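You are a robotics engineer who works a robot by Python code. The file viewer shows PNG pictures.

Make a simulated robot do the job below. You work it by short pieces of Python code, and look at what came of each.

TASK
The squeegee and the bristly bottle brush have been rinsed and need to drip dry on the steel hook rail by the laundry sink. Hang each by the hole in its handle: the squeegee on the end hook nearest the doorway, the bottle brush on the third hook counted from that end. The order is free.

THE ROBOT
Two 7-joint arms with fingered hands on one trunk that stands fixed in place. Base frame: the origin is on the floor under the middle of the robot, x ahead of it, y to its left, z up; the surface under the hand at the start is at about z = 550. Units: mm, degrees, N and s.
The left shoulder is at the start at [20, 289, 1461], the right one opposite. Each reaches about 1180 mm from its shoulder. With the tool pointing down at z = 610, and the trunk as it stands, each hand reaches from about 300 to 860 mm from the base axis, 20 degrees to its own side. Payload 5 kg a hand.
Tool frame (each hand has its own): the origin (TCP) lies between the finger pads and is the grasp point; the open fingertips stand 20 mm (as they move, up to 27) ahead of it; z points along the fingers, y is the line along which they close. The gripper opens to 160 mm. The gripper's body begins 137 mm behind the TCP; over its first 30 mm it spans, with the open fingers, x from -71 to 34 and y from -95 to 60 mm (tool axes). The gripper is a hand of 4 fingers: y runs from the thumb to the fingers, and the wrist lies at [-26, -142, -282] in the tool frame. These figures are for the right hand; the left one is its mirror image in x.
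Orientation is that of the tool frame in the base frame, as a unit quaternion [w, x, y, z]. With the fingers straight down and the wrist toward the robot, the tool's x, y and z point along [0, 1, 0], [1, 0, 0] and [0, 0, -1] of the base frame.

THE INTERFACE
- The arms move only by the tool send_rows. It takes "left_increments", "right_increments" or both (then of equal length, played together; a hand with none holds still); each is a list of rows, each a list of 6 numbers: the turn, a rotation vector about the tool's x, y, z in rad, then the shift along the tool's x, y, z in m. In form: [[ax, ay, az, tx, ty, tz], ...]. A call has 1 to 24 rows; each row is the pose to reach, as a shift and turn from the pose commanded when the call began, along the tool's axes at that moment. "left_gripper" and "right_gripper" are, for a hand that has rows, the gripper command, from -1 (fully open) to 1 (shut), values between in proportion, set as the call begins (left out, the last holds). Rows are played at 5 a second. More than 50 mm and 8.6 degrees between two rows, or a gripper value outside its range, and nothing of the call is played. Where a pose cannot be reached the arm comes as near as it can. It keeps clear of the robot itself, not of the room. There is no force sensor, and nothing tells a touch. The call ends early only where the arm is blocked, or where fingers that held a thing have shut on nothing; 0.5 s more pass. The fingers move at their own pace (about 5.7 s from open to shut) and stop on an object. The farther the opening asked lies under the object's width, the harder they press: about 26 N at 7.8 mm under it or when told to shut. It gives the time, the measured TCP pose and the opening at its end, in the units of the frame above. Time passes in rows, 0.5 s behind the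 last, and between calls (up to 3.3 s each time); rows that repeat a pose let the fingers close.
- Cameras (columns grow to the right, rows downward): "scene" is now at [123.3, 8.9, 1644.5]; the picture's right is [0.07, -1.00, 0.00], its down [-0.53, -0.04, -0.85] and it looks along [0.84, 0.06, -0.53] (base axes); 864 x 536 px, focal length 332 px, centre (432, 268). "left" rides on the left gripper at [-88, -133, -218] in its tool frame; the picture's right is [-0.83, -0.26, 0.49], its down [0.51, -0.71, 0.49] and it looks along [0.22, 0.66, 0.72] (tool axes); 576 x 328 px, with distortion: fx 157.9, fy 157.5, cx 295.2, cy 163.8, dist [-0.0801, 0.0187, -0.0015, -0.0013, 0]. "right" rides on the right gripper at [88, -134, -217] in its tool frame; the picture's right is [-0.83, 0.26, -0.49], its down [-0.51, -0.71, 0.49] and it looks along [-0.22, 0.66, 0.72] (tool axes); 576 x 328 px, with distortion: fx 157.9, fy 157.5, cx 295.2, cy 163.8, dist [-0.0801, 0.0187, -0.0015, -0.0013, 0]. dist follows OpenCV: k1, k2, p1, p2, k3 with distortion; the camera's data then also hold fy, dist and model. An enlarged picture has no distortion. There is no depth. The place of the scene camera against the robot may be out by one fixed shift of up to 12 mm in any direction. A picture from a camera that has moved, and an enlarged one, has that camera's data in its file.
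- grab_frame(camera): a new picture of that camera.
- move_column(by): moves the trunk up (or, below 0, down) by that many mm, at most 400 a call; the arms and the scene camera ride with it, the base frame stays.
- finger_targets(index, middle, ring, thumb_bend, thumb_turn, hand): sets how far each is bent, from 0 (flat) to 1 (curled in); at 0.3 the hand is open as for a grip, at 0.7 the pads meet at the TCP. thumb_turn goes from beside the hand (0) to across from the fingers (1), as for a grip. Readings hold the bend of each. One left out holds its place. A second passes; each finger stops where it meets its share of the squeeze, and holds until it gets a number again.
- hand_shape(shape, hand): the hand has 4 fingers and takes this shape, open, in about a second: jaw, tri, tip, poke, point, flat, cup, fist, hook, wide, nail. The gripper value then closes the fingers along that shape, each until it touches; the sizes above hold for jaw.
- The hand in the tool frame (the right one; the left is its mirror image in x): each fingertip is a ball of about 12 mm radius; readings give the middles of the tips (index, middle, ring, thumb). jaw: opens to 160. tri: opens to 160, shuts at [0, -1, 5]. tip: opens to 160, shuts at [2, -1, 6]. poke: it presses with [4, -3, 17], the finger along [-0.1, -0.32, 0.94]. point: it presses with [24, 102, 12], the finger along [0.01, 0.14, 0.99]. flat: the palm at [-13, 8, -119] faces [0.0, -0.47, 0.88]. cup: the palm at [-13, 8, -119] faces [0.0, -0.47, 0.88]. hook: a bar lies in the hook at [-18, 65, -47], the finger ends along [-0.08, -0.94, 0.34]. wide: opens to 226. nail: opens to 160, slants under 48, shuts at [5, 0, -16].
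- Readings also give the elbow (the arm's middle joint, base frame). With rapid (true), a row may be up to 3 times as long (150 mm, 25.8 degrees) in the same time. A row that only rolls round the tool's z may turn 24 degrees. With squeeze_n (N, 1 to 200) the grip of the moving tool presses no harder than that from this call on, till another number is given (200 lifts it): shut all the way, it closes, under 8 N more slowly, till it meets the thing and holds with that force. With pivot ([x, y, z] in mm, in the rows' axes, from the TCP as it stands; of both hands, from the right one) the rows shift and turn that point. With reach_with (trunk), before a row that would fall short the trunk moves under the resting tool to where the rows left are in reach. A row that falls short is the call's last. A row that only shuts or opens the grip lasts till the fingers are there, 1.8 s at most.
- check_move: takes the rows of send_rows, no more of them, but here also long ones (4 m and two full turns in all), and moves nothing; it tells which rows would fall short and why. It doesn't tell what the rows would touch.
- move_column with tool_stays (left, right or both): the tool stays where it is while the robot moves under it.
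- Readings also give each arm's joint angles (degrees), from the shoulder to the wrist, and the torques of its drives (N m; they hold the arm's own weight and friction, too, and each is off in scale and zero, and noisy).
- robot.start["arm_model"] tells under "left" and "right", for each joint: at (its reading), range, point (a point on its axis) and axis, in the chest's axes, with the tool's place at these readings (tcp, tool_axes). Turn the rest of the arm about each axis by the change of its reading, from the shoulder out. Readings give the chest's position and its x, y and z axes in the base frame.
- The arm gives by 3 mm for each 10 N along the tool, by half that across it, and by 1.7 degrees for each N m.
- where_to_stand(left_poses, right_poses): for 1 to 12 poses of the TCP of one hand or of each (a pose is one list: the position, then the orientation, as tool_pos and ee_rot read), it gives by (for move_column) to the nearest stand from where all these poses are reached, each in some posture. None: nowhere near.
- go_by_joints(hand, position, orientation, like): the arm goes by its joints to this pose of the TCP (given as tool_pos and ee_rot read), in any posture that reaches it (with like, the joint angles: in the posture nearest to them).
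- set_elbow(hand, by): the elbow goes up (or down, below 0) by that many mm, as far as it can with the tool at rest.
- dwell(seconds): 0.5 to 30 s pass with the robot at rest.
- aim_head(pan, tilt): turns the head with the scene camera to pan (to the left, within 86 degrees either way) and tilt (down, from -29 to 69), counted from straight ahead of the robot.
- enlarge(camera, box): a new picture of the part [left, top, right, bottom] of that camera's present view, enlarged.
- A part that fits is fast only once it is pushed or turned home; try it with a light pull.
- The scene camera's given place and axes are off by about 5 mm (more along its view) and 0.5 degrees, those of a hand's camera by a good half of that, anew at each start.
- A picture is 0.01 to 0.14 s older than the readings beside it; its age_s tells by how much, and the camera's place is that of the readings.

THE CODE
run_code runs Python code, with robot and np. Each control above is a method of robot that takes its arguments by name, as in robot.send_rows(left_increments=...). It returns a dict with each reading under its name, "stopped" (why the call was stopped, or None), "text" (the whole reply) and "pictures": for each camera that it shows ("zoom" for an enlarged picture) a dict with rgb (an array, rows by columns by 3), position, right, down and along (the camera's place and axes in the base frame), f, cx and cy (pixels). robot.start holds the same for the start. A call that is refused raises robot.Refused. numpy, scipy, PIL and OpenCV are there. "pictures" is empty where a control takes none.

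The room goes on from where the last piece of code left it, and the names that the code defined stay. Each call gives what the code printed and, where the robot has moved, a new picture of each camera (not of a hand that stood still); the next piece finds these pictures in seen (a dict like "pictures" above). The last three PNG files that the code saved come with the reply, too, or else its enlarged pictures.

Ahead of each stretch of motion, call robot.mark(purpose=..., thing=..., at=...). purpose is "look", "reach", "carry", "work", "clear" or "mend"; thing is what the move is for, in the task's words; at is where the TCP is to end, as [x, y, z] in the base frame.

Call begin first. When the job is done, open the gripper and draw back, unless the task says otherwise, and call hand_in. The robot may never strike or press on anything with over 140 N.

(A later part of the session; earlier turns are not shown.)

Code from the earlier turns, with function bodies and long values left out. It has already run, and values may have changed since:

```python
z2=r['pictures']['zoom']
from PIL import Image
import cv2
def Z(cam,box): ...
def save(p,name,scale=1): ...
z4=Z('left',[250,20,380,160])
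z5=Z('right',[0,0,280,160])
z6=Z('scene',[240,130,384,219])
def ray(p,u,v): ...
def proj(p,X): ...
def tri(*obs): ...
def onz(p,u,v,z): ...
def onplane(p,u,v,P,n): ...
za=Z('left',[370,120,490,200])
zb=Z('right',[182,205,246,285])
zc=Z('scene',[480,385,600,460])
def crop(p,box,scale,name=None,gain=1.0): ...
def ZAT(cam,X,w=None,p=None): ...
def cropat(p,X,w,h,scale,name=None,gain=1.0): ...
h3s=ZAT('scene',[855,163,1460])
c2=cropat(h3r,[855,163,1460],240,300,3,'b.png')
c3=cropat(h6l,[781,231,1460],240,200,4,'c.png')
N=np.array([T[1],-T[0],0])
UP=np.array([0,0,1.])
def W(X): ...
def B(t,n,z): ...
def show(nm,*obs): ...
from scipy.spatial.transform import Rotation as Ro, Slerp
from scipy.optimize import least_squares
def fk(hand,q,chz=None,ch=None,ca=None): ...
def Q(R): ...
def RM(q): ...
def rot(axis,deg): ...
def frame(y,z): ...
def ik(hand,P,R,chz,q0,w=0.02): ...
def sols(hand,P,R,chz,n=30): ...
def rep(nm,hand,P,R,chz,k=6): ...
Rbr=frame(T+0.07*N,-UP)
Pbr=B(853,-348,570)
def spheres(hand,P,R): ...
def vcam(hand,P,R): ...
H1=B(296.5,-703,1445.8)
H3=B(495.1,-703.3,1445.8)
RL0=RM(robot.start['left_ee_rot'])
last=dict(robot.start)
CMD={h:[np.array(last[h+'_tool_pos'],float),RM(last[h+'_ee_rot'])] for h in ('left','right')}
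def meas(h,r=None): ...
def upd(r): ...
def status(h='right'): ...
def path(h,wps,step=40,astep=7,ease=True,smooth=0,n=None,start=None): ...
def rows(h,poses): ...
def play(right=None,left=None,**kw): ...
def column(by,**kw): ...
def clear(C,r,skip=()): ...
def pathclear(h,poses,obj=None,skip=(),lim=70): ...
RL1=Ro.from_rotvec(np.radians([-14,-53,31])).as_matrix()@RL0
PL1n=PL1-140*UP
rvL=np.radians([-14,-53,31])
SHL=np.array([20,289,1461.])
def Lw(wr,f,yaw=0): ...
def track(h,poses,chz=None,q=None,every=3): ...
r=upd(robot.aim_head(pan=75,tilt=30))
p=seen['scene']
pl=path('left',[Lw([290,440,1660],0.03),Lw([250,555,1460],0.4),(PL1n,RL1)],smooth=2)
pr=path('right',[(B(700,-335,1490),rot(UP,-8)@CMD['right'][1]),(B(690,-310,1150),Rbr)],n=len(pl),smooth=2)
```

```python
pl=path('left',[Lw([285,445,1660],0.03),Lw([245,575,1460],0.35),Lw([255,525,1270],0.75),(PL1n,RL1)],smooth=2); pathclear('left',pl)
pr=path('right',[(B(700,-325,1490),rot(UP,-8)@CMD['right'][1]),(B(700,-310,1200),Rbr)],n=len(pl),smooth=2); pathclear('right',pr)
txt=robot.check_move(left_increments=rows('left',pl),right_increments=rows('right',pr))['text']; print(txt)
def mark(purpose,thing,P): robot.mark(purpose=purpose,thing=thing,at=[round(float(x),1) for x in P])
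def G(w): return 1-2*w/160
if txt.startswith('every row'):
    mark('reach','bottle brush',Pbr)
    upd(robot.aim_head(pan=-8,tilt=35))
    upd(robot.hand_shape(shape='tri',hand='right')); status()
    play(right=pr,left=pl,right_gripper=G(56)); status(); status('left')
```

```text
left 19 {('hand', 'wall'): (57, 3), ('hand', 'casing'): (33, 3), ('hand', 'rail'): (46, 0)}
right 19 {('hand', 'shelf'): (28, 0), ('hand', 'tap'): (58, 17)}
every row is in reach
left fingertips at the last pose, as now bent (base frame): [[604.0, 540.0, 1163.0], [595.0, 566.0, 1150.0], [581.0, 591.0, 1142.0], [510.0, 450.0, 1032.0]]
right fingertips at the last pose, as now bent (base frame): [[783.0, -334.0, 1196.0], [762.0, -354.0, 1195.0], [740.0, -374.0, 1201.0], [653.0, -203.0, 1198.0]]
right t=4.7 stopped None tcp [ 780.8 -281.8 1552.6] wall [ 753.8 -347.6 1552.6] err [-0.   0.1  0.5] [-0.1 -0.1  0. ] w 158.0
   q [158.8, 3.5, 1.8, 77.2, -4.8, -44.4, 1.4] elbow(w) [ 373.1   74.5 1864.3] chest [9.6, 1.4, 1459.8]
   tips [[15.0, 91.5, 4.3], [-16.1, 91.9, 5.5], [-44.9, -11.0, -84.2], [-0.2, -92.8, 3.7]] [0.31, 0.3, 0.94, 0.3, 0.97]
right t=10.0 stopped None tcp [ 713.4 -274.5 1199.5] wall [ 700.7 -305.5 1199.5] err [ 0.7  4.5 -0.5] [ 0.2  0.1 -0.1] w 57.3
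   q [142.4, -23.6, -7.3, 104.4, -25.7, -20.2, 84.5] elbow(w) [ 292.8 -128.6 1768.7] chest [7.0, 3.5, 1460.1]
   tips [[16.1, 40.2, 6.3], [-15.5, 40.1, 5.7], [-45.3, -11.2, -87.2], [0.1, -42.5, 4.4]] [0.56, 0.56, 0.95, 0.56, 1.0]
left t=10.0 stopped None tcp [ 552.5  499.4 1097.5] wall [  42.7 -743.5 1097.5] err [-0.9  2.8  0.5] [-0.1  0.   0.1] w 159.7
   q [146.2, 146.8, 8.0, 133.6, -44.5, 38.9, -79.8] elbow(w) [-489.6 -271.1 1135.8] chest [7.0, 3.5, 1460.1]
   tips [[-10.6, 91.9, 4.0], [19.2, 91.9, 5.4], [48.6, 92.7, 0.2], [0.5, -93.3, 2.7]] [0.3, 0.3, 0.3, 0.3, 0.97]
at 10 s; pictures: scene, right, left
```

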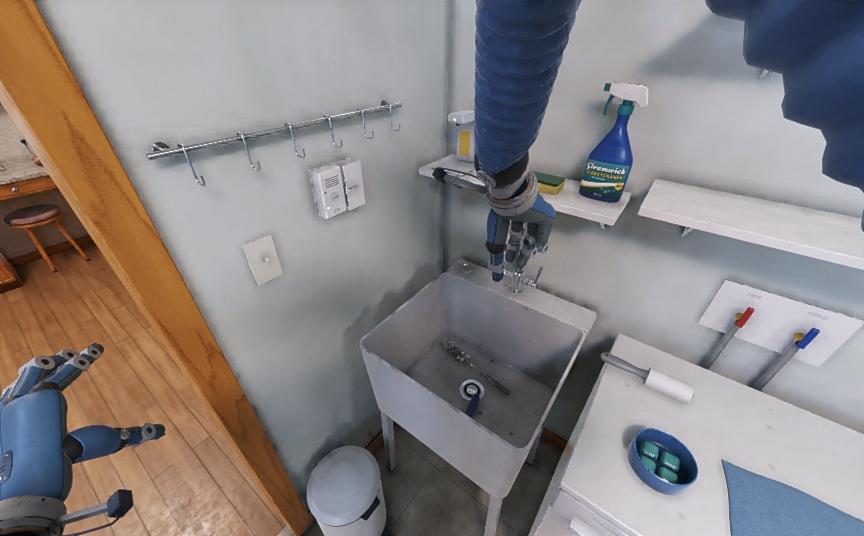

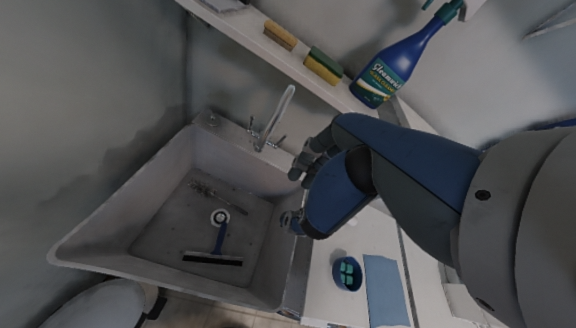

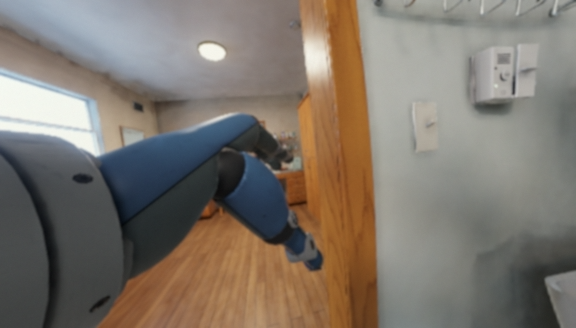

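```python
PIC={}
PIC['s1460_h1']=ZAT('scene',H1); PIC['s1460_h3']=ZAT('scene',H3)
PIC['r1200']=ZAT('right',B(800,-340,565))
mark('reach','bottle brush',Pbr)
column(-210); status(); status('left')
PIC['r990']=ZAT('right',B(850,-340,565)); 
PIC['r990sq']=ZAT('right',B(690,-350,565)); 
def bright(p,g=2.0): return np.clip(p['rgb'].astype(float)*g,0,255).astype(np.uint8)
save(bright(PIC['r990']),'a.png',2); save(bright(PIC['r990sq']),'b.png',2)
```

```text
right t=13.3 stopped None tcp [ 714.  -274.6  989.9] wall [ 701.2 -305.8  989.9] err [ 1.2  4.2 -0.4] [ 0.2  0.1 -0.1] w 57.3
   q [142.5, -23.4, -7.2, 104.2, -25.9, -20.5, 84.5] elbow(w) [ 292.6 -128.4 1558.7] chest [6.0, 4.4, 1250.4]
   tips [[16.1, 40.2, 6.3], [-15.5, 40.1, 5.7], [-45.3, -11.2, -87.2], [0.1, -42.5, 4.4]] [0.56, 0.56, 0.95, 0.56, 1.0]
left t=13.3 stopped None tcp [551.8 499.3 888.1] wall [  42.3 -743.   888.1] err [-1.3  3.4  0.8] [-0.1  0.   0.1] w 159.7
   q [146.2, 146.7, 8.1, 133.6, -44.3, 38.8, -79.9] elbow(w) [-492.8 -269.9  921.3] chest [6.0, 4.4, 1250.4]
   tips [[-10.6, 91.9, 4.0], [19.2, 91.9, 5.4], [48.6, 92.7, 0.2], [0.5, -93.3, 2.7]] [0.3, 0.3, 0.3, 0.3, 0.97]
at 13 s; pictures: scene, right, left, a.png, b.png
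```

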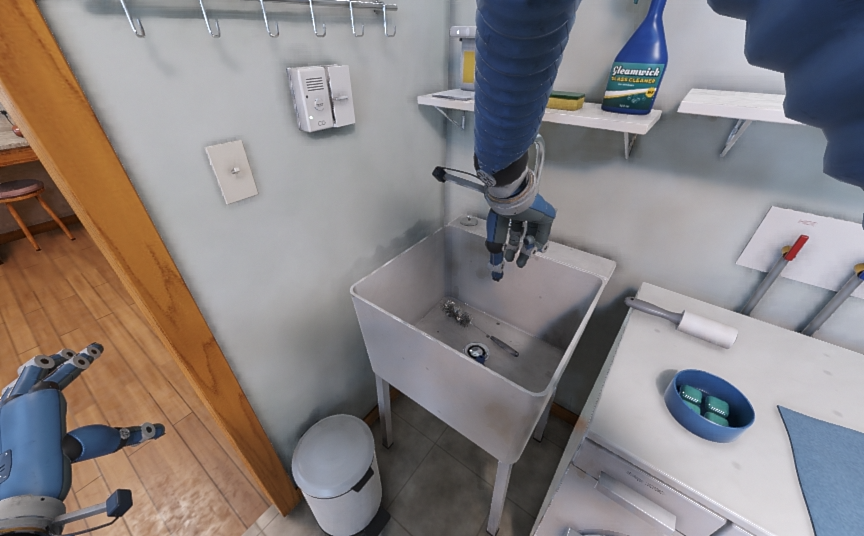

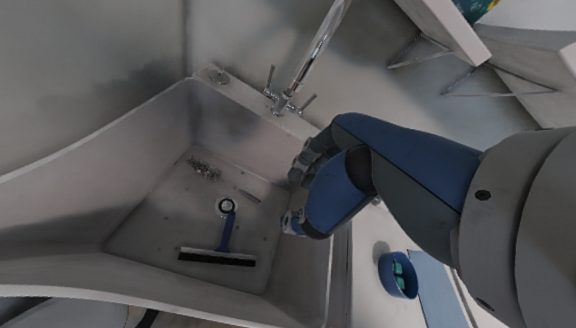

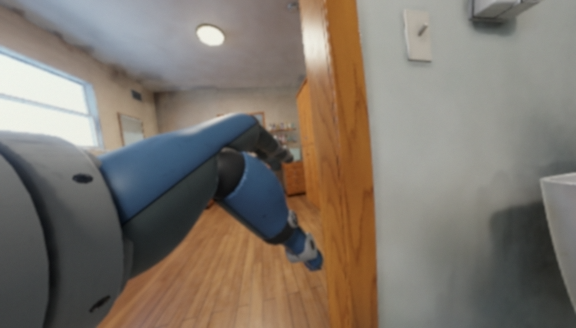

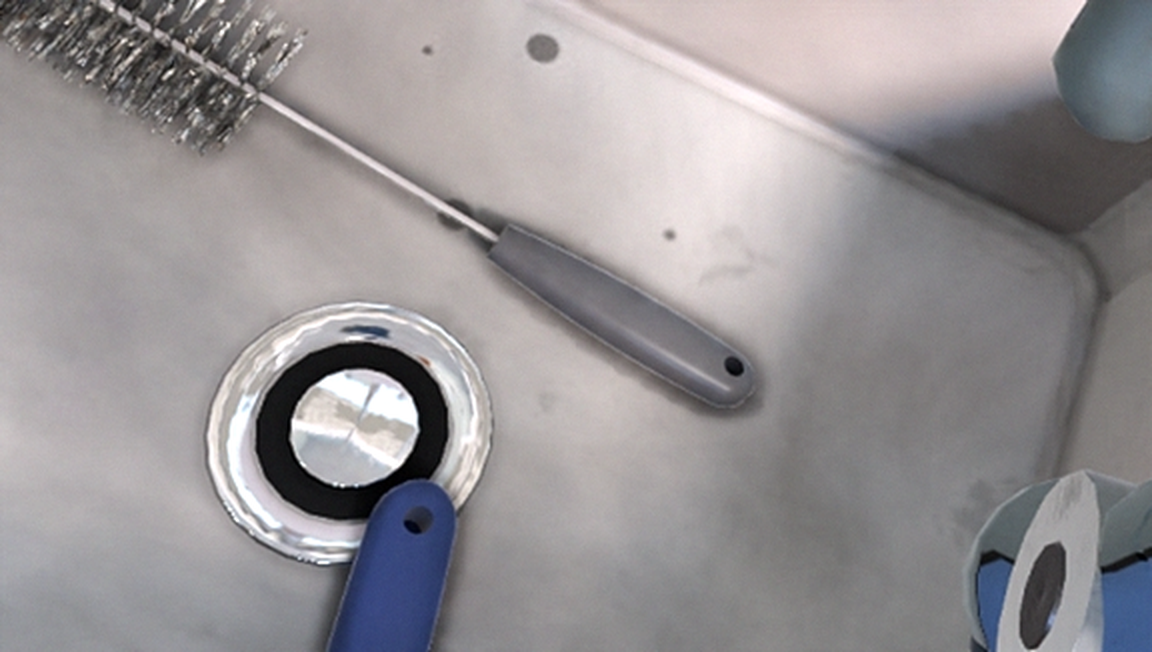

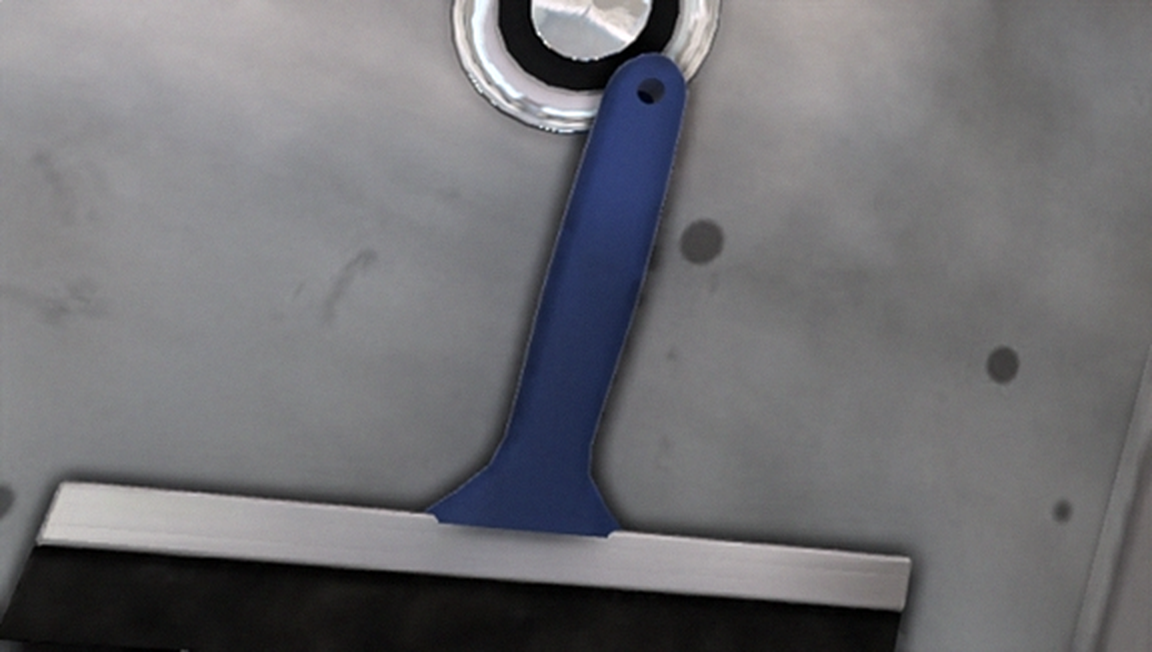

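```python
PIC['s1250_br']=ZAT('scene',B(850,-340,565))
PIC['s1250_h1']=ZAT('scene',H1); PIC['s1250_h3']=ZAT('scene',H3)
pr=path('right',[(B(755,-325,850),Rbr),(B(835,-342,690),Rbr)],smooth=2); pathclear('right',pr); track('right',pr)
txt=robot.check_move(right_increments=rows('right',pr))['text']; print(txt)
if txt.startswith('every row'):
    play(right=pr); status()
    PIC['r690']=ZAT('right',B(852,-335,565)); 
    PIC['r690sq']=ZAT('right',B(710,-355,565)); 
    save(bright(PIC['r690'],1.7),'a.png',2); save(bright(PIC['r690sq']),'b.png',2); save(bright(PIC['s1250_br'],1.5),'c.png',1.5)
```

```text
right 11 {('hand', 'tap'): (63, 2), ('hand', 'sinkB'): (6, 10)}
0 [140. -22.  -6. 102. -32. -22.  91.] 0.0 elb [ 311. -131. 1548.]
3 [128. -22. -11.  96. -38. -17.  98.] 0.0 elb [ 355. -170. 1478.]
6 [113. -20. -17.  84. -39. -15. 101.] 0.0 elb [ 401. -196. 1385.]
9 [100. -16. -20.  70. -39. -17. 101.] 0.0 elb [ 448. -191. 1295.]
10 [ 98. -15. -20.  67. -39. -18. 100.] 0.0 elb [ 454. -189. 1283.]
every row is in reach
right fingertips at the last pose, as now bent (base frame): [[872.0, -365.0, 685.0], [848.0, -386.0, 685.0], [792.0, -367.0, 777.0], [806.0, -314.0, 687.0]]
right t=16.6 stopped None tcp [ 837.5 -348.5  690.1] wall [ 841.  -339.9  690.1] err [6.  2.1 0.1] [-0.1  0.1  0.2] w 57.3
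   q [100.6, -10.4, -12.2, 68.8, -57.8, -20.4, 112.1] elbow(w) [ 476.2 -168.6 1298.7] chest [7.5, 3.0, 1249.8]
   tips [[16.1, 40.2, 6.3], [-15.5, 40.1, 5.7], [-45.3, -11.2, -87.2], [0.1, -42.5, 4.4]] [0.56, 0.56, 0.95, 0.56, 1.0]
at 17 s; pictures: scene, right, a.png, b.png, c.png
```

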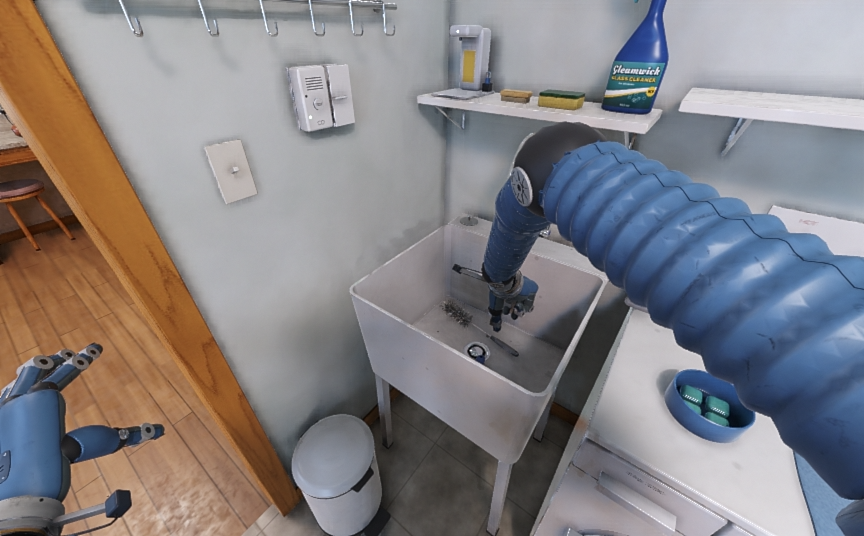

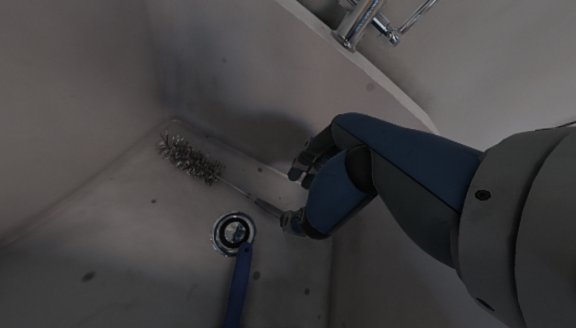

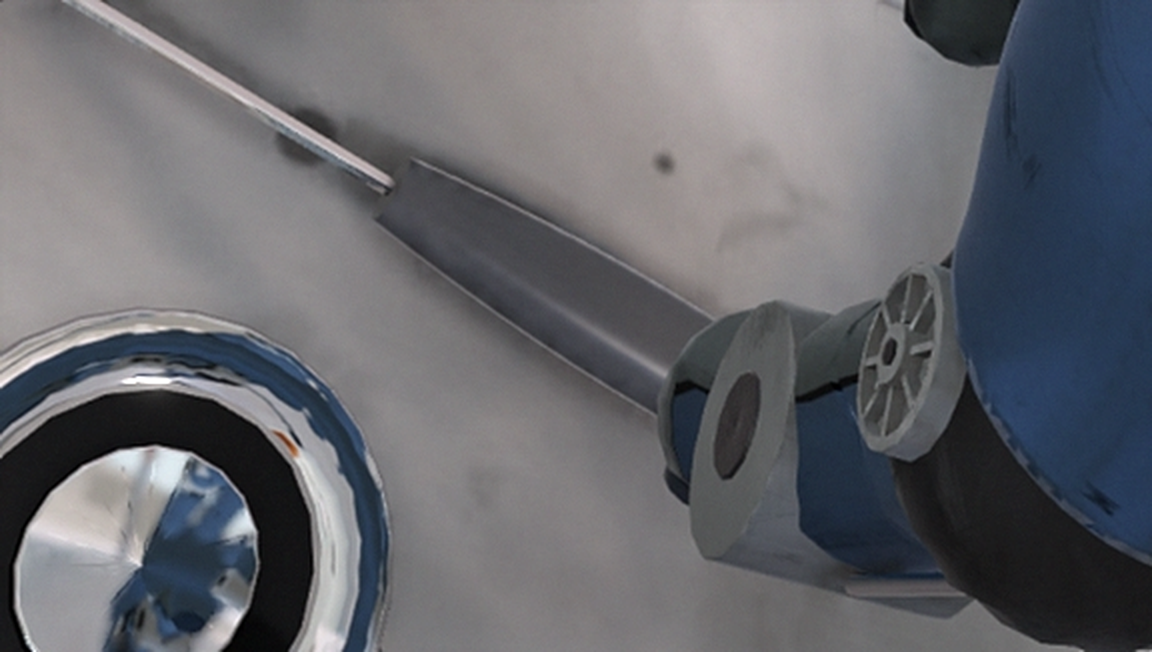

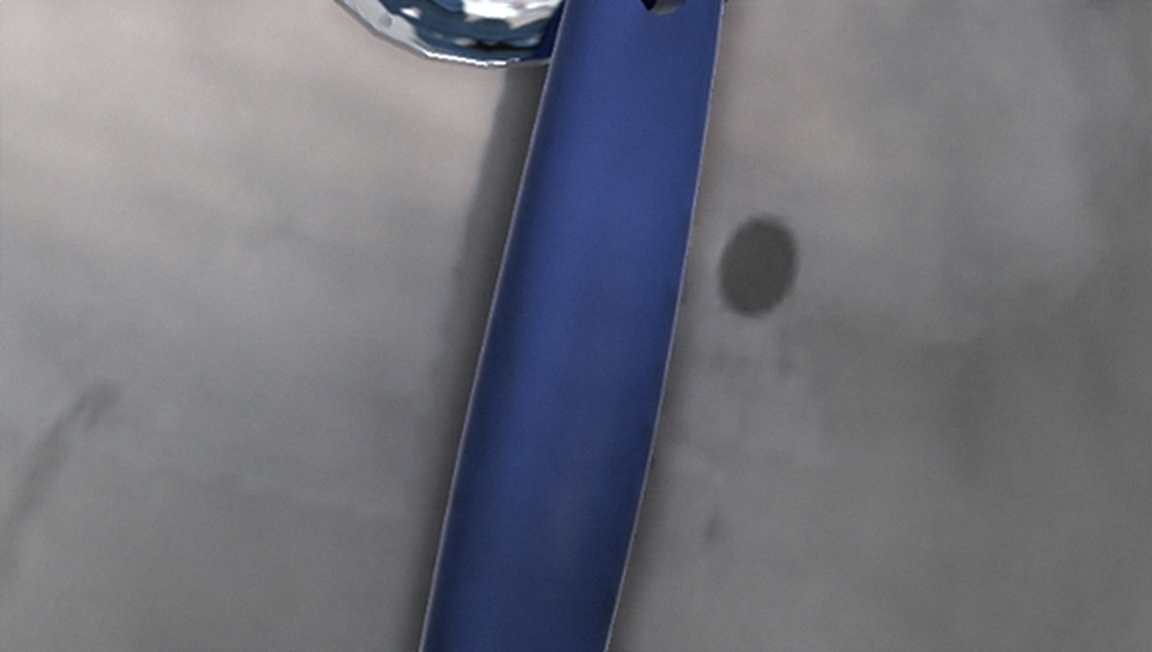

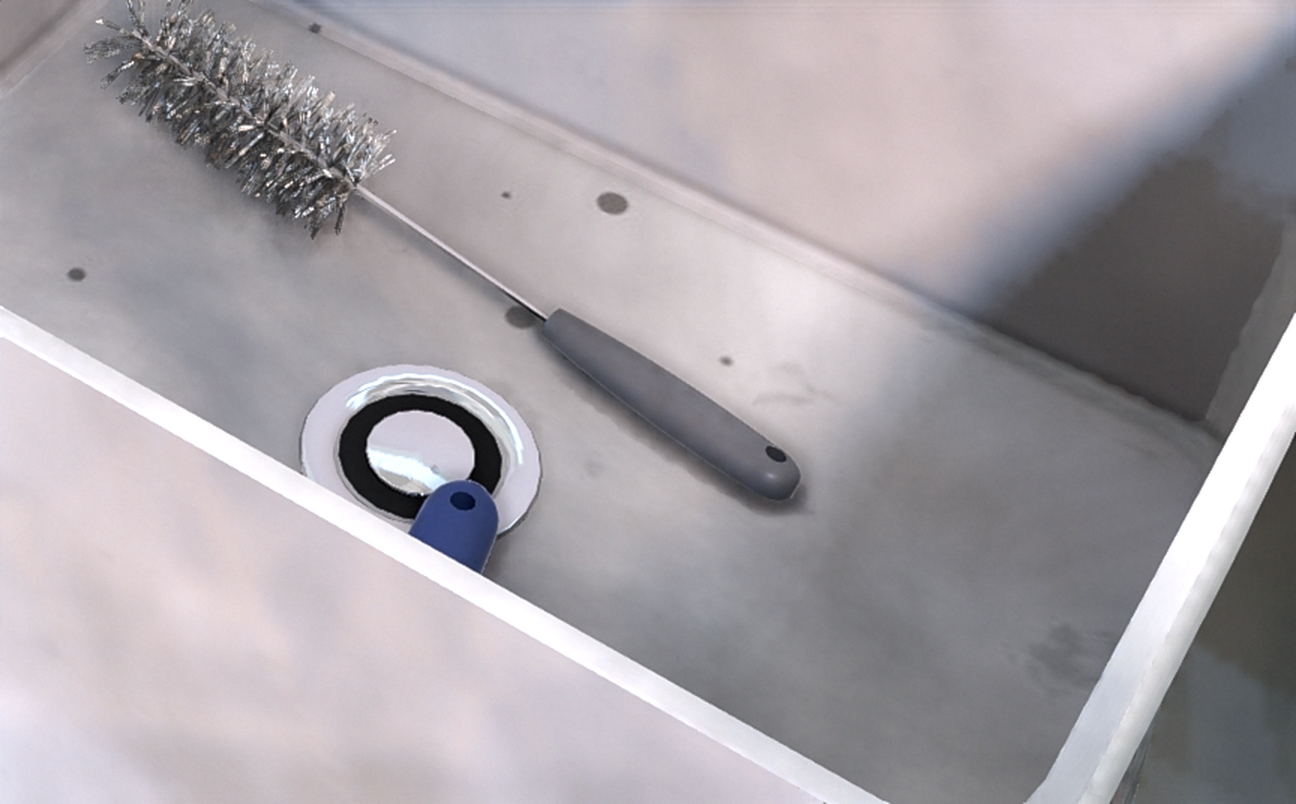

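```python
PIC['r690sqh']=ZAT('right',B(755,-366,572))
PIC['r690bl']=ZAT('right',B(630,-343,565))
def sheet(items,name,cols=3):
    ims=[i['rgb'] for i in items]; h=max(i.shape[0] for i in ims); w=max(i.shape[1] for i in ims)
    rws=(len(ims)+cols-1)//cols; S_=np.zeros((h*rws,w*cols,3),np.uint8)
    for k,i in enumerate(ims): S_[(k//cols)*h:(k//cols)*h+i.shape[0],(k%cols)*w:(k%cols)*w+i.shape[1]]=i
    Image.fromarray(S_).save(name)
    out=[]
    for k,i in enumerate(items):
        q=dict(i); q['cx']=i['cx']+(k%cols)*w; q['cy']=i['cy']+(k//cols)*h; q['rgb']=S_; out.append(q)
    return out
Xs=B(755,-366,574); Xb=B(849,-286,571)
shA=sheet([cropat(PIC['r690sqh'],Xs,100,100,4,gain=2.5),cropat(PIC['r990'],Xs,50,50,8,gain=2.5),cropat(PIC['r1200'],Xs,50,50,8,gain=2.5),cropat(zb,Xs,25,25,16,gain=2.5),cropat(zc,Xs,80,80,5,gain=2.5),cropat(PIC['s1250_br'],Xs,80,80,5,gain=2.5)],'a.png')
shB=sheet([cropat(PIC['r990'],Xb,50,50,8,gain=2.),cropat(PIC['r1200'],Xb,50,50,8,gain=2.),cropat(zb,Xb,25,25,16,gain=2.5),cropat(zc,Xb,80,80,5,gain=2.),cropat(PIC['s1250_br'],Xb,80,80,5,gain=1.5),cropat(za,Xb,25,25,16,gain=2.)],'b.png')
shC=sheet([cropat(PIC[k],X+B(0,-12,-5),100,100,4) for k,X in [('s1460_h1',H1),('s1250_h1',H1)]]+[cropat(z6,H1+B(0,-12,-5),100,100,4)]+[cropat(PIC[k],X+B(0,-12,-5),100,100,4) for k,X in [('s1460_h3',H3),('s1250_h3',H3)]]+[cropat(h3s,H3+B(0,-12,-5),100,100,4)],'c.png')
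```

```text
at 17 s; pictures: a.png, b.png, c.png
```

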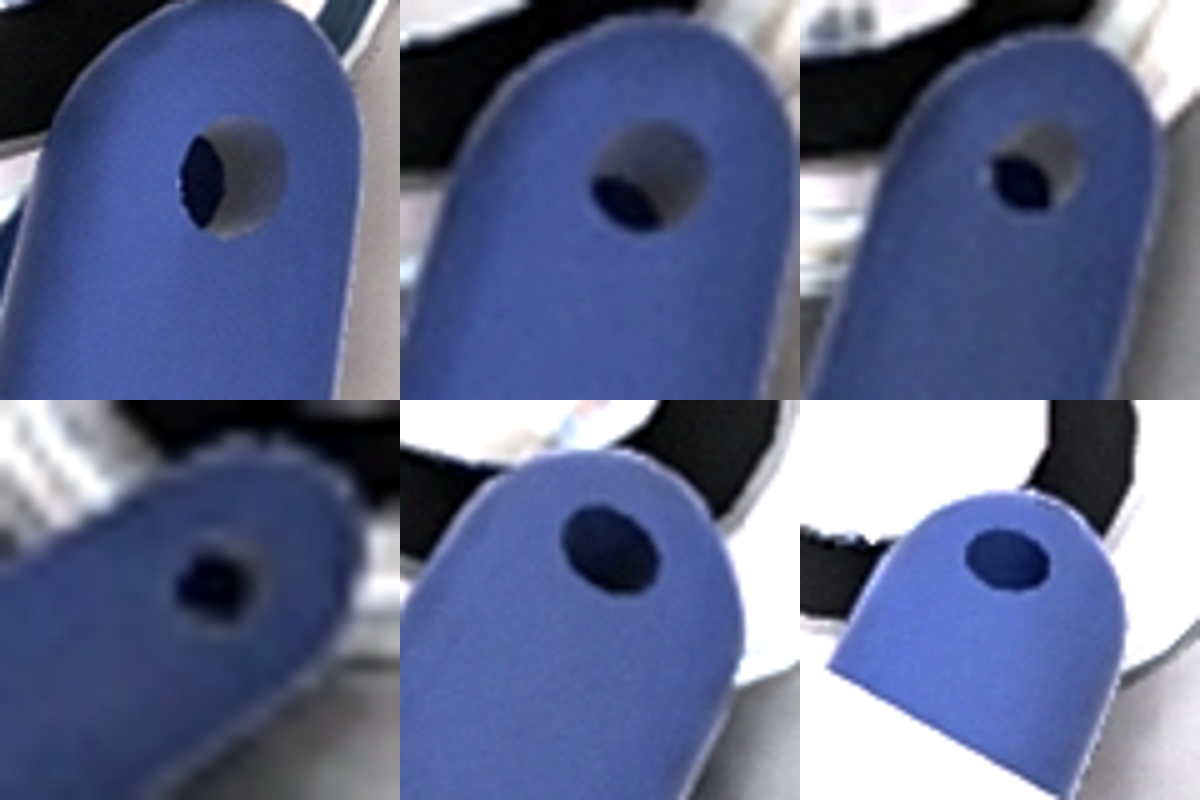

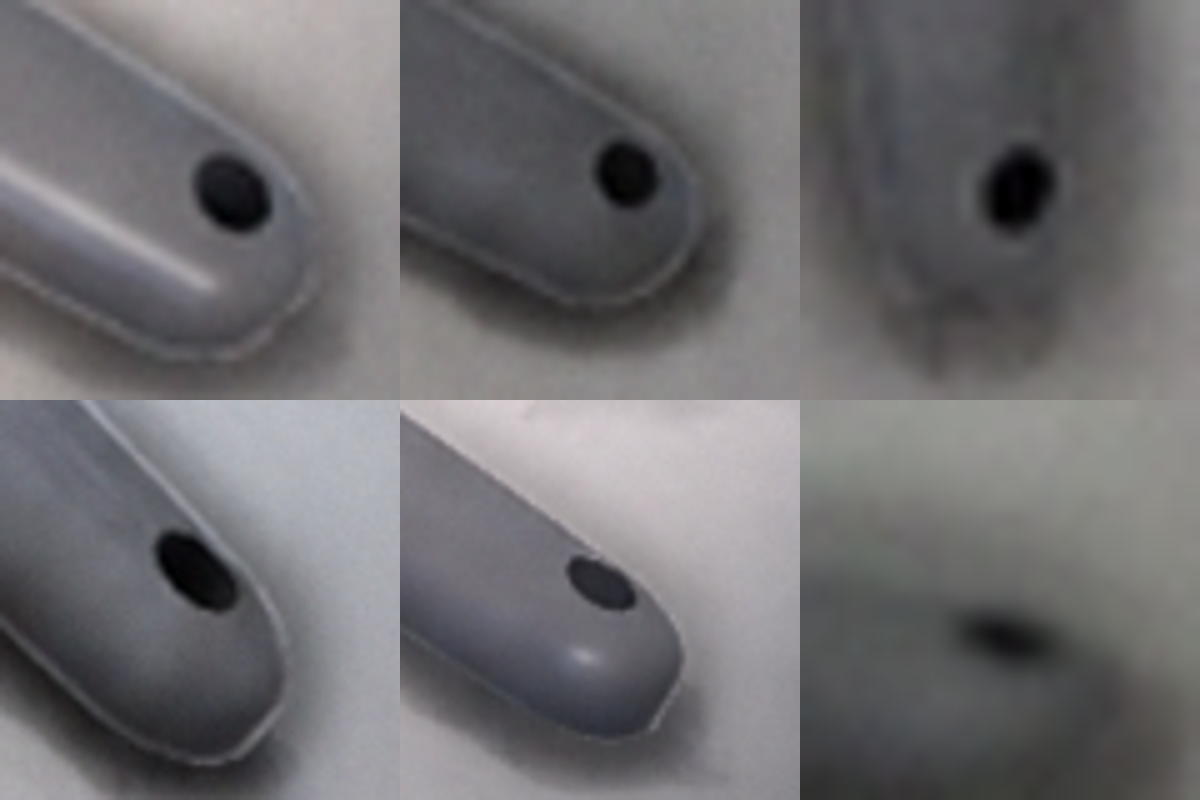

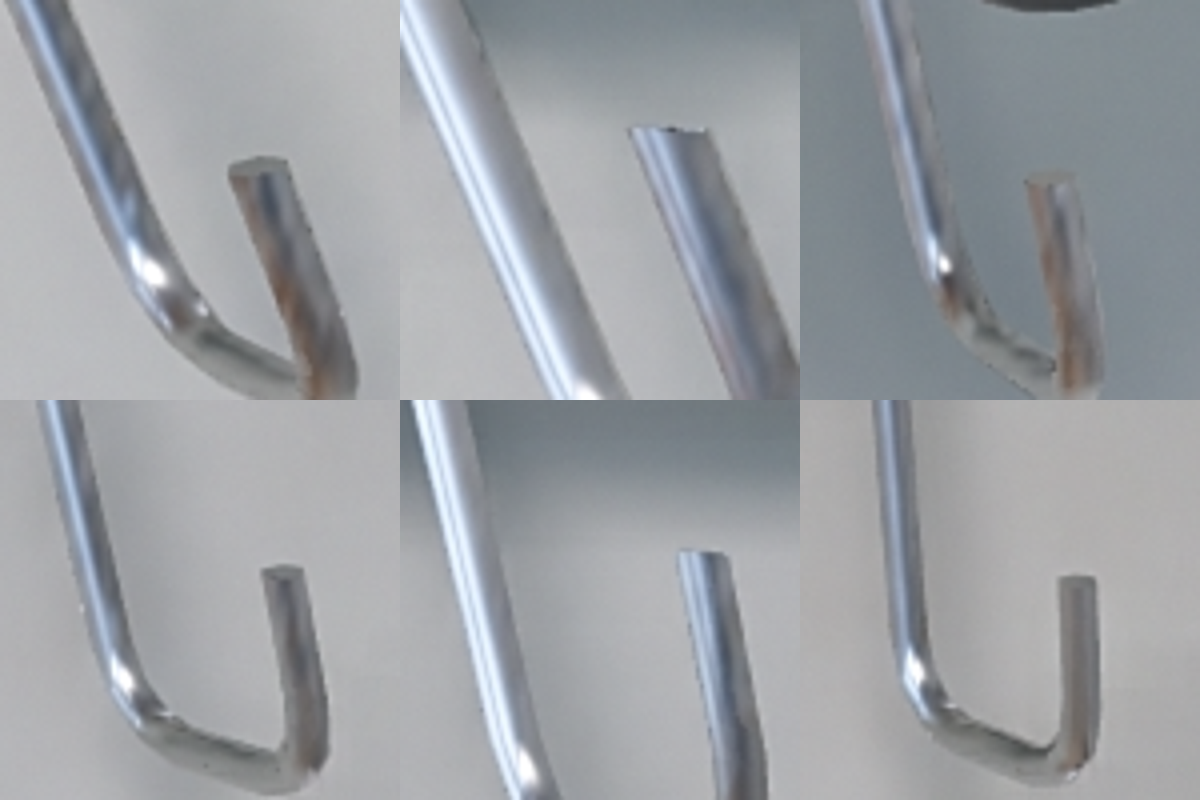

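```python
OBS=[]
def ob(name,cam,p,u,v,s=1,sig=0.4): OBS.append((name,cam,{k:v_ for k,v_ in p.items() if k!='rgb'},u/s,v/s,sig))
for p,c,uv in zip(shA,['right']*4+['scene']*2,[(235,178),(650,176),(1038,165),(222,582),(612,549),(1007,559)]): ob('sqtop',c,p,*uv)
for p,uv in zip(shA[:3],[(171,185),(607,231),(1005,202)]): ob('sqbot','right',p,*uv)
for p,c,uv in zip(shB,['right']*3+['scene']*2+['left'],[(233,192),(627,174),(1019,190),(196,571),(602,583),(1005,637)]): ob('brtop',c,p,*uv)
for p,nm,uv in zip(shC,['h1']*3+['h3']*3,[(258,167),(668,130),(1049,177),(282,572),(703,552),(1077,579)]): ob(nm,'scene',p,*uv)
ob('h3','right',c2,431,643); ob('h2','left',c3,613,482); ob('h2','scene',z6,977,408,1.5)
ob('h4','scene',z2,578,263); ob('h4','left',z4,591,293,2,1.5)
ob('h5','scene',z2,692,239,1,1); ob('h5','left',z4,638,205,2,1.5); ob('h5','right',z5,828,395,2,1.5)
ob('h6','scene',z2,792,218,1,1); ob('h6','left',z4,678,129,2,1.5); ob('h6','right',z5,970,411,2,1.5)
ob('test','scene',z2,532,467,1,1); ob('test','left',z4,610,453,2,1.5); ob('test','right',z5,630,497,2,1.5)
for nm,a,b,c in [('spot1',(742,133),(465,243),(836,175)),('spot2',(552,712),(541,481),(602,374)),('spot3',(102,118),(231,373),(611,84)),('spot4',(858,369),(568,301),(808,278)),('spot5',(615,101),(409,260),(801,147)),('neck',(648,284),(478,319),(751,231))]:
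    ob(nm,'scene',zc,*a,1.5,0.6); ob(nm,'left',za,*b,2,1.2); ob(nm,'right',zb,*c,2,1.)
for nm,uv in [('spot1',(612,203)),('spot3',(77,274)),('spot4',(726,361)),('spot5',(506,195)),('neck',(547,319))]: ob(nm,'scene',PIC['s1250_br'],*uv,1.5,0.6)
for nm,uv in [('spot1',(542,47)),('spot4',(670,235)),('spot5',(427,50)),('neck',(497,239))]: ob(nm,'right',PIC['r990'],*uv,2,0.5)
ob('spot2','right',PIC['r990sq'],702,241,2,0.5); ob('spot2','right',PIC['r690sq'],758,266,2)
ob('spot4','right',PIC['r690'],664,162,2); ob('neck','right',PIC['r690'],391,187,2)
CAL={c:np.zeros(6) for c in ('scene','right','left')}; CAL['shift']=np.zeros(3)
def cal(cam,p,C=None):
    C=C or CAL; A=np.stack([p['right'],p['down'],p['along']],1); x=C[cam]
    q=dict(p); q['position']=p['position']+A@x[:3]+(C['shift'] if cam=='scene' else 0)
    A2=A@Ro.from_rotvec(np.radians(x[3:])).as_matrix(); q['right'],q['down'],q['along']=A2.T
    return q
def BA(verbose=True):
    global CAL,PT
    names=sorted({o[0] for o in OBS}); X0=[tri(*[(o[2],o[3],o[4]) for o in OBS if o[0]==n])[0] for n in names]
    pri=np.r_[4,4,6,.4,.4,.4, 2,2,3,.25,.25,.25, 2,2,3,.25,.25,.25, 5,5,5]
    def un(x): return dict(scene=x[:6],right=x[6:12],left=x[12:18],shift=x[18:21]),dict(zip(names,x[21:].reshape(-1,3)))
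    def f(x):
        C,P=un(x); r=[]
        for n,c,p,u,v,s in OBS:
            q=cal(c,p,C); o,d=ray(q,u,v); e=P[n]-o; r.append((e-d*(e@d))/s)
        return np.r_[np.concatenate(r),x[:21]/pri]
    s=least_squares(f,np.r_[np.zeros(21),np.ravel(X0)],loss='soft_l1',f_scale=2)
    CAL,PT=un(s.x)
    if verbose:
        with np.printoptions(precision=2): print(CAL)
        for n in names: print(n,W(PT[n]),[o[1][0]+'%.1f'%(np.linalg.norm(s.fun[3*i:3*i+3])*o[5]) for i,o in enumerate(OBS) if o[0]==n])
BA()
def size(p,X,a,b):
    o,d=ray(p,*a); _,d2=ray(p,*b); return np.linalg.norm(d-d2)*np.linalg.norm(X-o)
print('sq hole',size(shA[0],PT['sqtop'],(240,117),(230,239)),size(shA[0],PT['sqtop'],(181,180),(289,176)),size(shA[5],PT['sqtop'],(965,555),(1050,563)))
print('br hole',size(shB[0],PT['brtop'],(200,163),(266,221)),size(shB[3],PT['brtop'],(160,535),(233,608)),size(shB[4],PT['brtop'],(569,563),(635,603)))
print('br width at hole',size(shB[0],PT['brtop'],(238,140),(110,330)),size(shB[4],PT['brtop'],(606,555),(515,705)))
print('br width mid',size(PIC['r990'],PT['brtop'],(635/2,287/2),(597/2,345/2)),size(PIC['s1250_br'],PT['brtop'],(682/1.5,378/1.5),(650/1.5,423/1.5)),size(zb,PT['brtop'],(745/2,295/2),(779/2,290/2)))
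```

```text
{'scene': array([ 0.74,  0.78, -0.9 ,  0.01,  0.07, -0.05]), 'right': array([-0.44, -0.27,  1.02, -0.12, -0.06, -0.27]), 'left': array([-0.41, -0.74,  0.18, -0.28,  0.13, -0.34]), 'shift': array([-6.58,  1.07, -0.11])}
brtop [ 852.4 -282.6  563.9] ['r0.5', 'r0.5', 'r0.2', 's0.0', 's0.2', 'l0.2']
h1 [ 293.3 -703.8 1443.3] ['s0.1', 's0.0', 's0.1']
h2 [ 393.9 -703.3 1443.5] ['l0.1', 's0.1']
h3 [ 493.9 -703.  1443.2] ['s0.2', 's0.1', 's0.1', 'r0.1']
h4 [ 591.7 -699.8 1444.7] ['s0.0', 'l0.6']
h5 [ 692.7 -700.1 1444.2] ['s0.4', 'l1.0', 'r0.9']
h6 [ 794.  -700.9 1443.2] ['s0.3', 'l1.0', 'r1.8']
neck [ 858.6 -381.5  568. ] ['s0.3', 'l0.7', 'r0.6', 's0.9', 'r0.3', 'r0.2']
spot1 [ 949.4 -398.7  548.4] ['s0.2', 'l0.8', 'r0.3', 's0.2', 'r0.4']
spot2 [ 722.8 -323.   548.6] ['s0.1', 'l0.3', 'r0.1', 'r0.3', 'r0.1']
spot3 [ 782.7 -553.4  549.2] ['s0.2', 'l0.8', 'r0.7', 's0.1']
spot4 [ 898.3 -322.4  547.8] ['s0.2', 'l0.3', 'r0.5', 's0.1', 'r0.6', 'r0.3']
spot5 [ 926.1 -436.1  549.4] ['s0.3', 'l0.7', 'r0.2', 's0.3', 'r0.3']
sqbot [ 758.4 -363.3  548.7] ['r0.2', 'r0.6', 'r0.4']
sqtop [ 757.6 -363.1  571.4] ['r0.2', 'r0.2', 'r0.6', 'r0.1', 's0.2', 's0.1']
test [ 574.2 -731.6 1302.5] ['s0.2', 'l0.4', 'r0.2']
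sq hole 9.21134208289633 8.986420579967483 9.152161528587932
br hole 8.311106974271219 8.327198649027684 8.132491860523638
br width at hole 20.492218722246 19.492116673790772
br width mid 24.638760904662604 20.728552251249923 28.604020981988903
at 17 s; pictures: none, as the robot has not moved
```

```python
r9=cal('right',PIC['r990']); s12=cal('scene',PIC['s1250_br']); s14=cal('scene',zc); r0=cal('right',zb); r6=cal('right',PIC['r690'])
Xbr,e=tri((r9,260/2,96/2),(s12,358/1.5,189/1.5),(s14,440/1.5,72/1.5),(r0,735/2,127/2)); print(W(Xbr),e)
ax=PT['neck']-Xbr; ax/=np.linalg.norm(ax); print(W(ax*100))
d=PT['brtop']-PT['neck']; print(d@ax, W(d-ax*(d@ax)))
Xe,e=tri((cal('right',shB[0]),283,318),(cal('right',shB[1]),668,275),(cal('scene',shB[3]),261,729),(cal('scene',shB[4]),666,708)); print('end',W(Xe),e)
ax=Xe-Xbr; ax/=np.linalg.norm(ax); print(W(ax*100)); d=PT['brtop']-Xe; print(d@ax, W(d-ax*(d@ax)))
d=PT['neck']-Xe; print(d@ax, W(d-ax*(d@ax)))
Xm=B(854,-330,562)
shD=sheet([cropat(PIC['r990'],Xm,160,120,4,gain=2.),cropat(PIC['r1200'],Xm,128,96,5,gain=2.5),cropat(zc,Xm,213,213,3,gain=2.),cropat(PIC['s1250_br'],Xm,213,160,3,gain=1.5)],'a.png',2)
PIC['r690br']=ZAT('right',B(872,-520,585)); save(bright(PIC['r690br']),'b.png',2)
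PIC['s_hand']=ZAT('scene',B(850,-340,660)); save(bright(PIC['s_hand'],1.5),'c.png',1.5)
```

```text
[ 867.7 -474.2  577.2] [1.1 0.7 0.9 1.7]
[-9.8 99.  -9.9]
98.92355265447982 [3.6 0.9 5.7]
end [ 846.5 -271.8  556.7] [0.7 1.1 1.1 0.8]
[-10.4  99.  -10. ]
-11.994820360324754 [4.7 1.1 6. ]
-110.88689578022658 [0.5 0.1 0.1]
at 17 s; pictures: a.png, b.png, c.png
```

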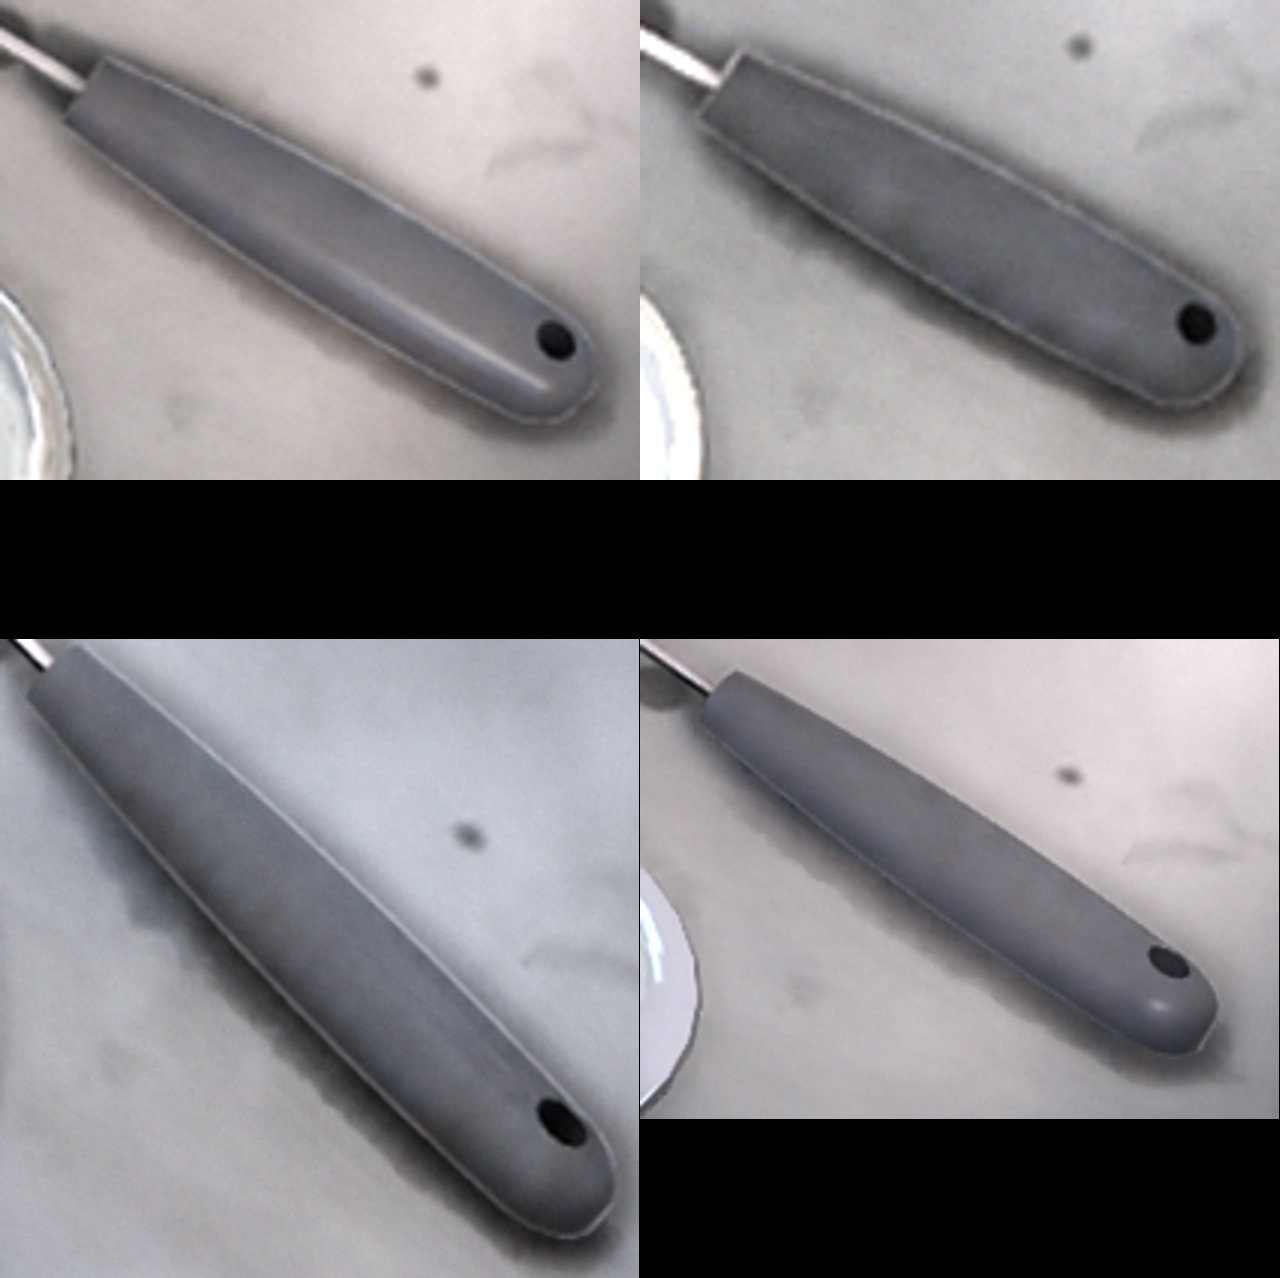

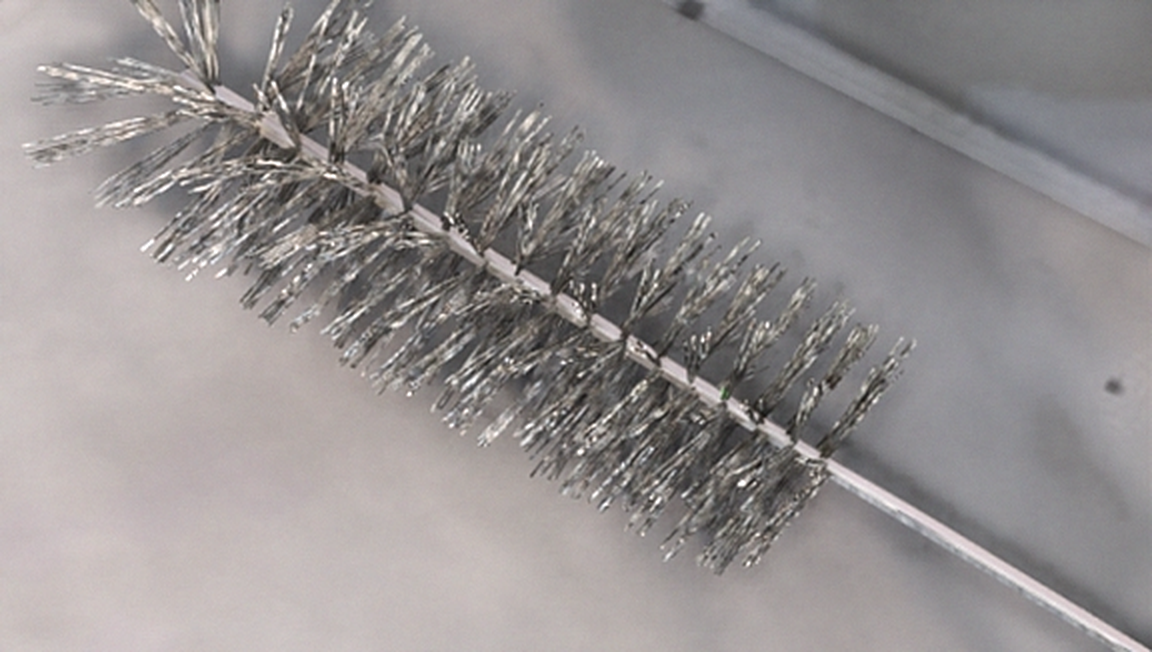

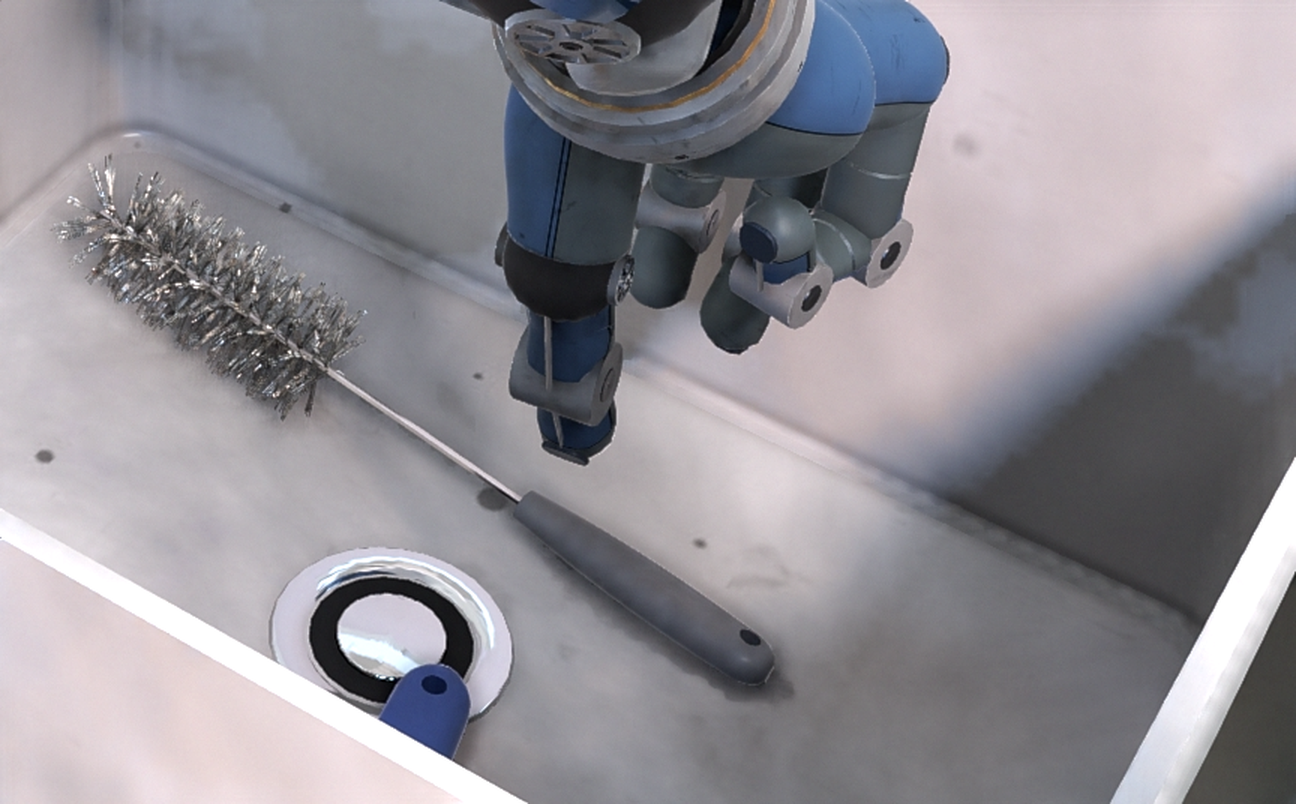

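```python
def rect(p,O,a,s0,s1,hw,k=8,gain=2):
    v=O-p['position']; v-=a*(v@a); v/=np.linalg.norm(v); l=np.cross(a,v)
    ss,ll=np.meshgrid(np.arange(s0,s1,1/k)+.5/k,np.arange(-hw,hw,1/k)+.5/k)
    uv=proj(p,(O+ss[...,None]*a+ll[...,None]*l).reshape(-1,3)).reshape(*ss.shape,2).astype(np.float32)-0.5
    im=cv2.remap(bright(p,gain),uv[...,0],uv[...,1],cv2.INTER_CUBIC)
    for s in range(int(np.ceil(s0/10))*10,s1,10):
        for w in range(-hw//5*5,hw+1,5): cv2.circle(im,(int((s-s0)*k),int((w+hw)*k)),1,(255,0,0) if w else (0,255,0),-1)
    print('view',W(v*100),'lat',W(l*100))
    return dict(rgb=im,cx=0,cy=0)
r12=cal('right',PIC['r1200'])
sheet([rect(p,Xe,-ax,-10,130,16,gain=g) for p,g in ((r0,3),(r12,2.5),(r9,2),(s14,2),(s12,1.5))],'a.png',1);
```

```text
view [ 21.4  -7.6 -97.4] lat [-97.1 -12.2 -20.4]
view [ 32.6  -6.2 -94.3] lat [-94.  -13.1 -31.6]
view [ 41.4  -4.9 -90.9] lat [-90.4 -13.6 -40.5]
view [ 56.5  -2.5 -82.5] lat [-81.9 -14.2 -55.6]
view [ 63.9  -1.1 -76.9] lat [-76.2 -14.4 -63.2]
at 17 s; pictures: a.png
```

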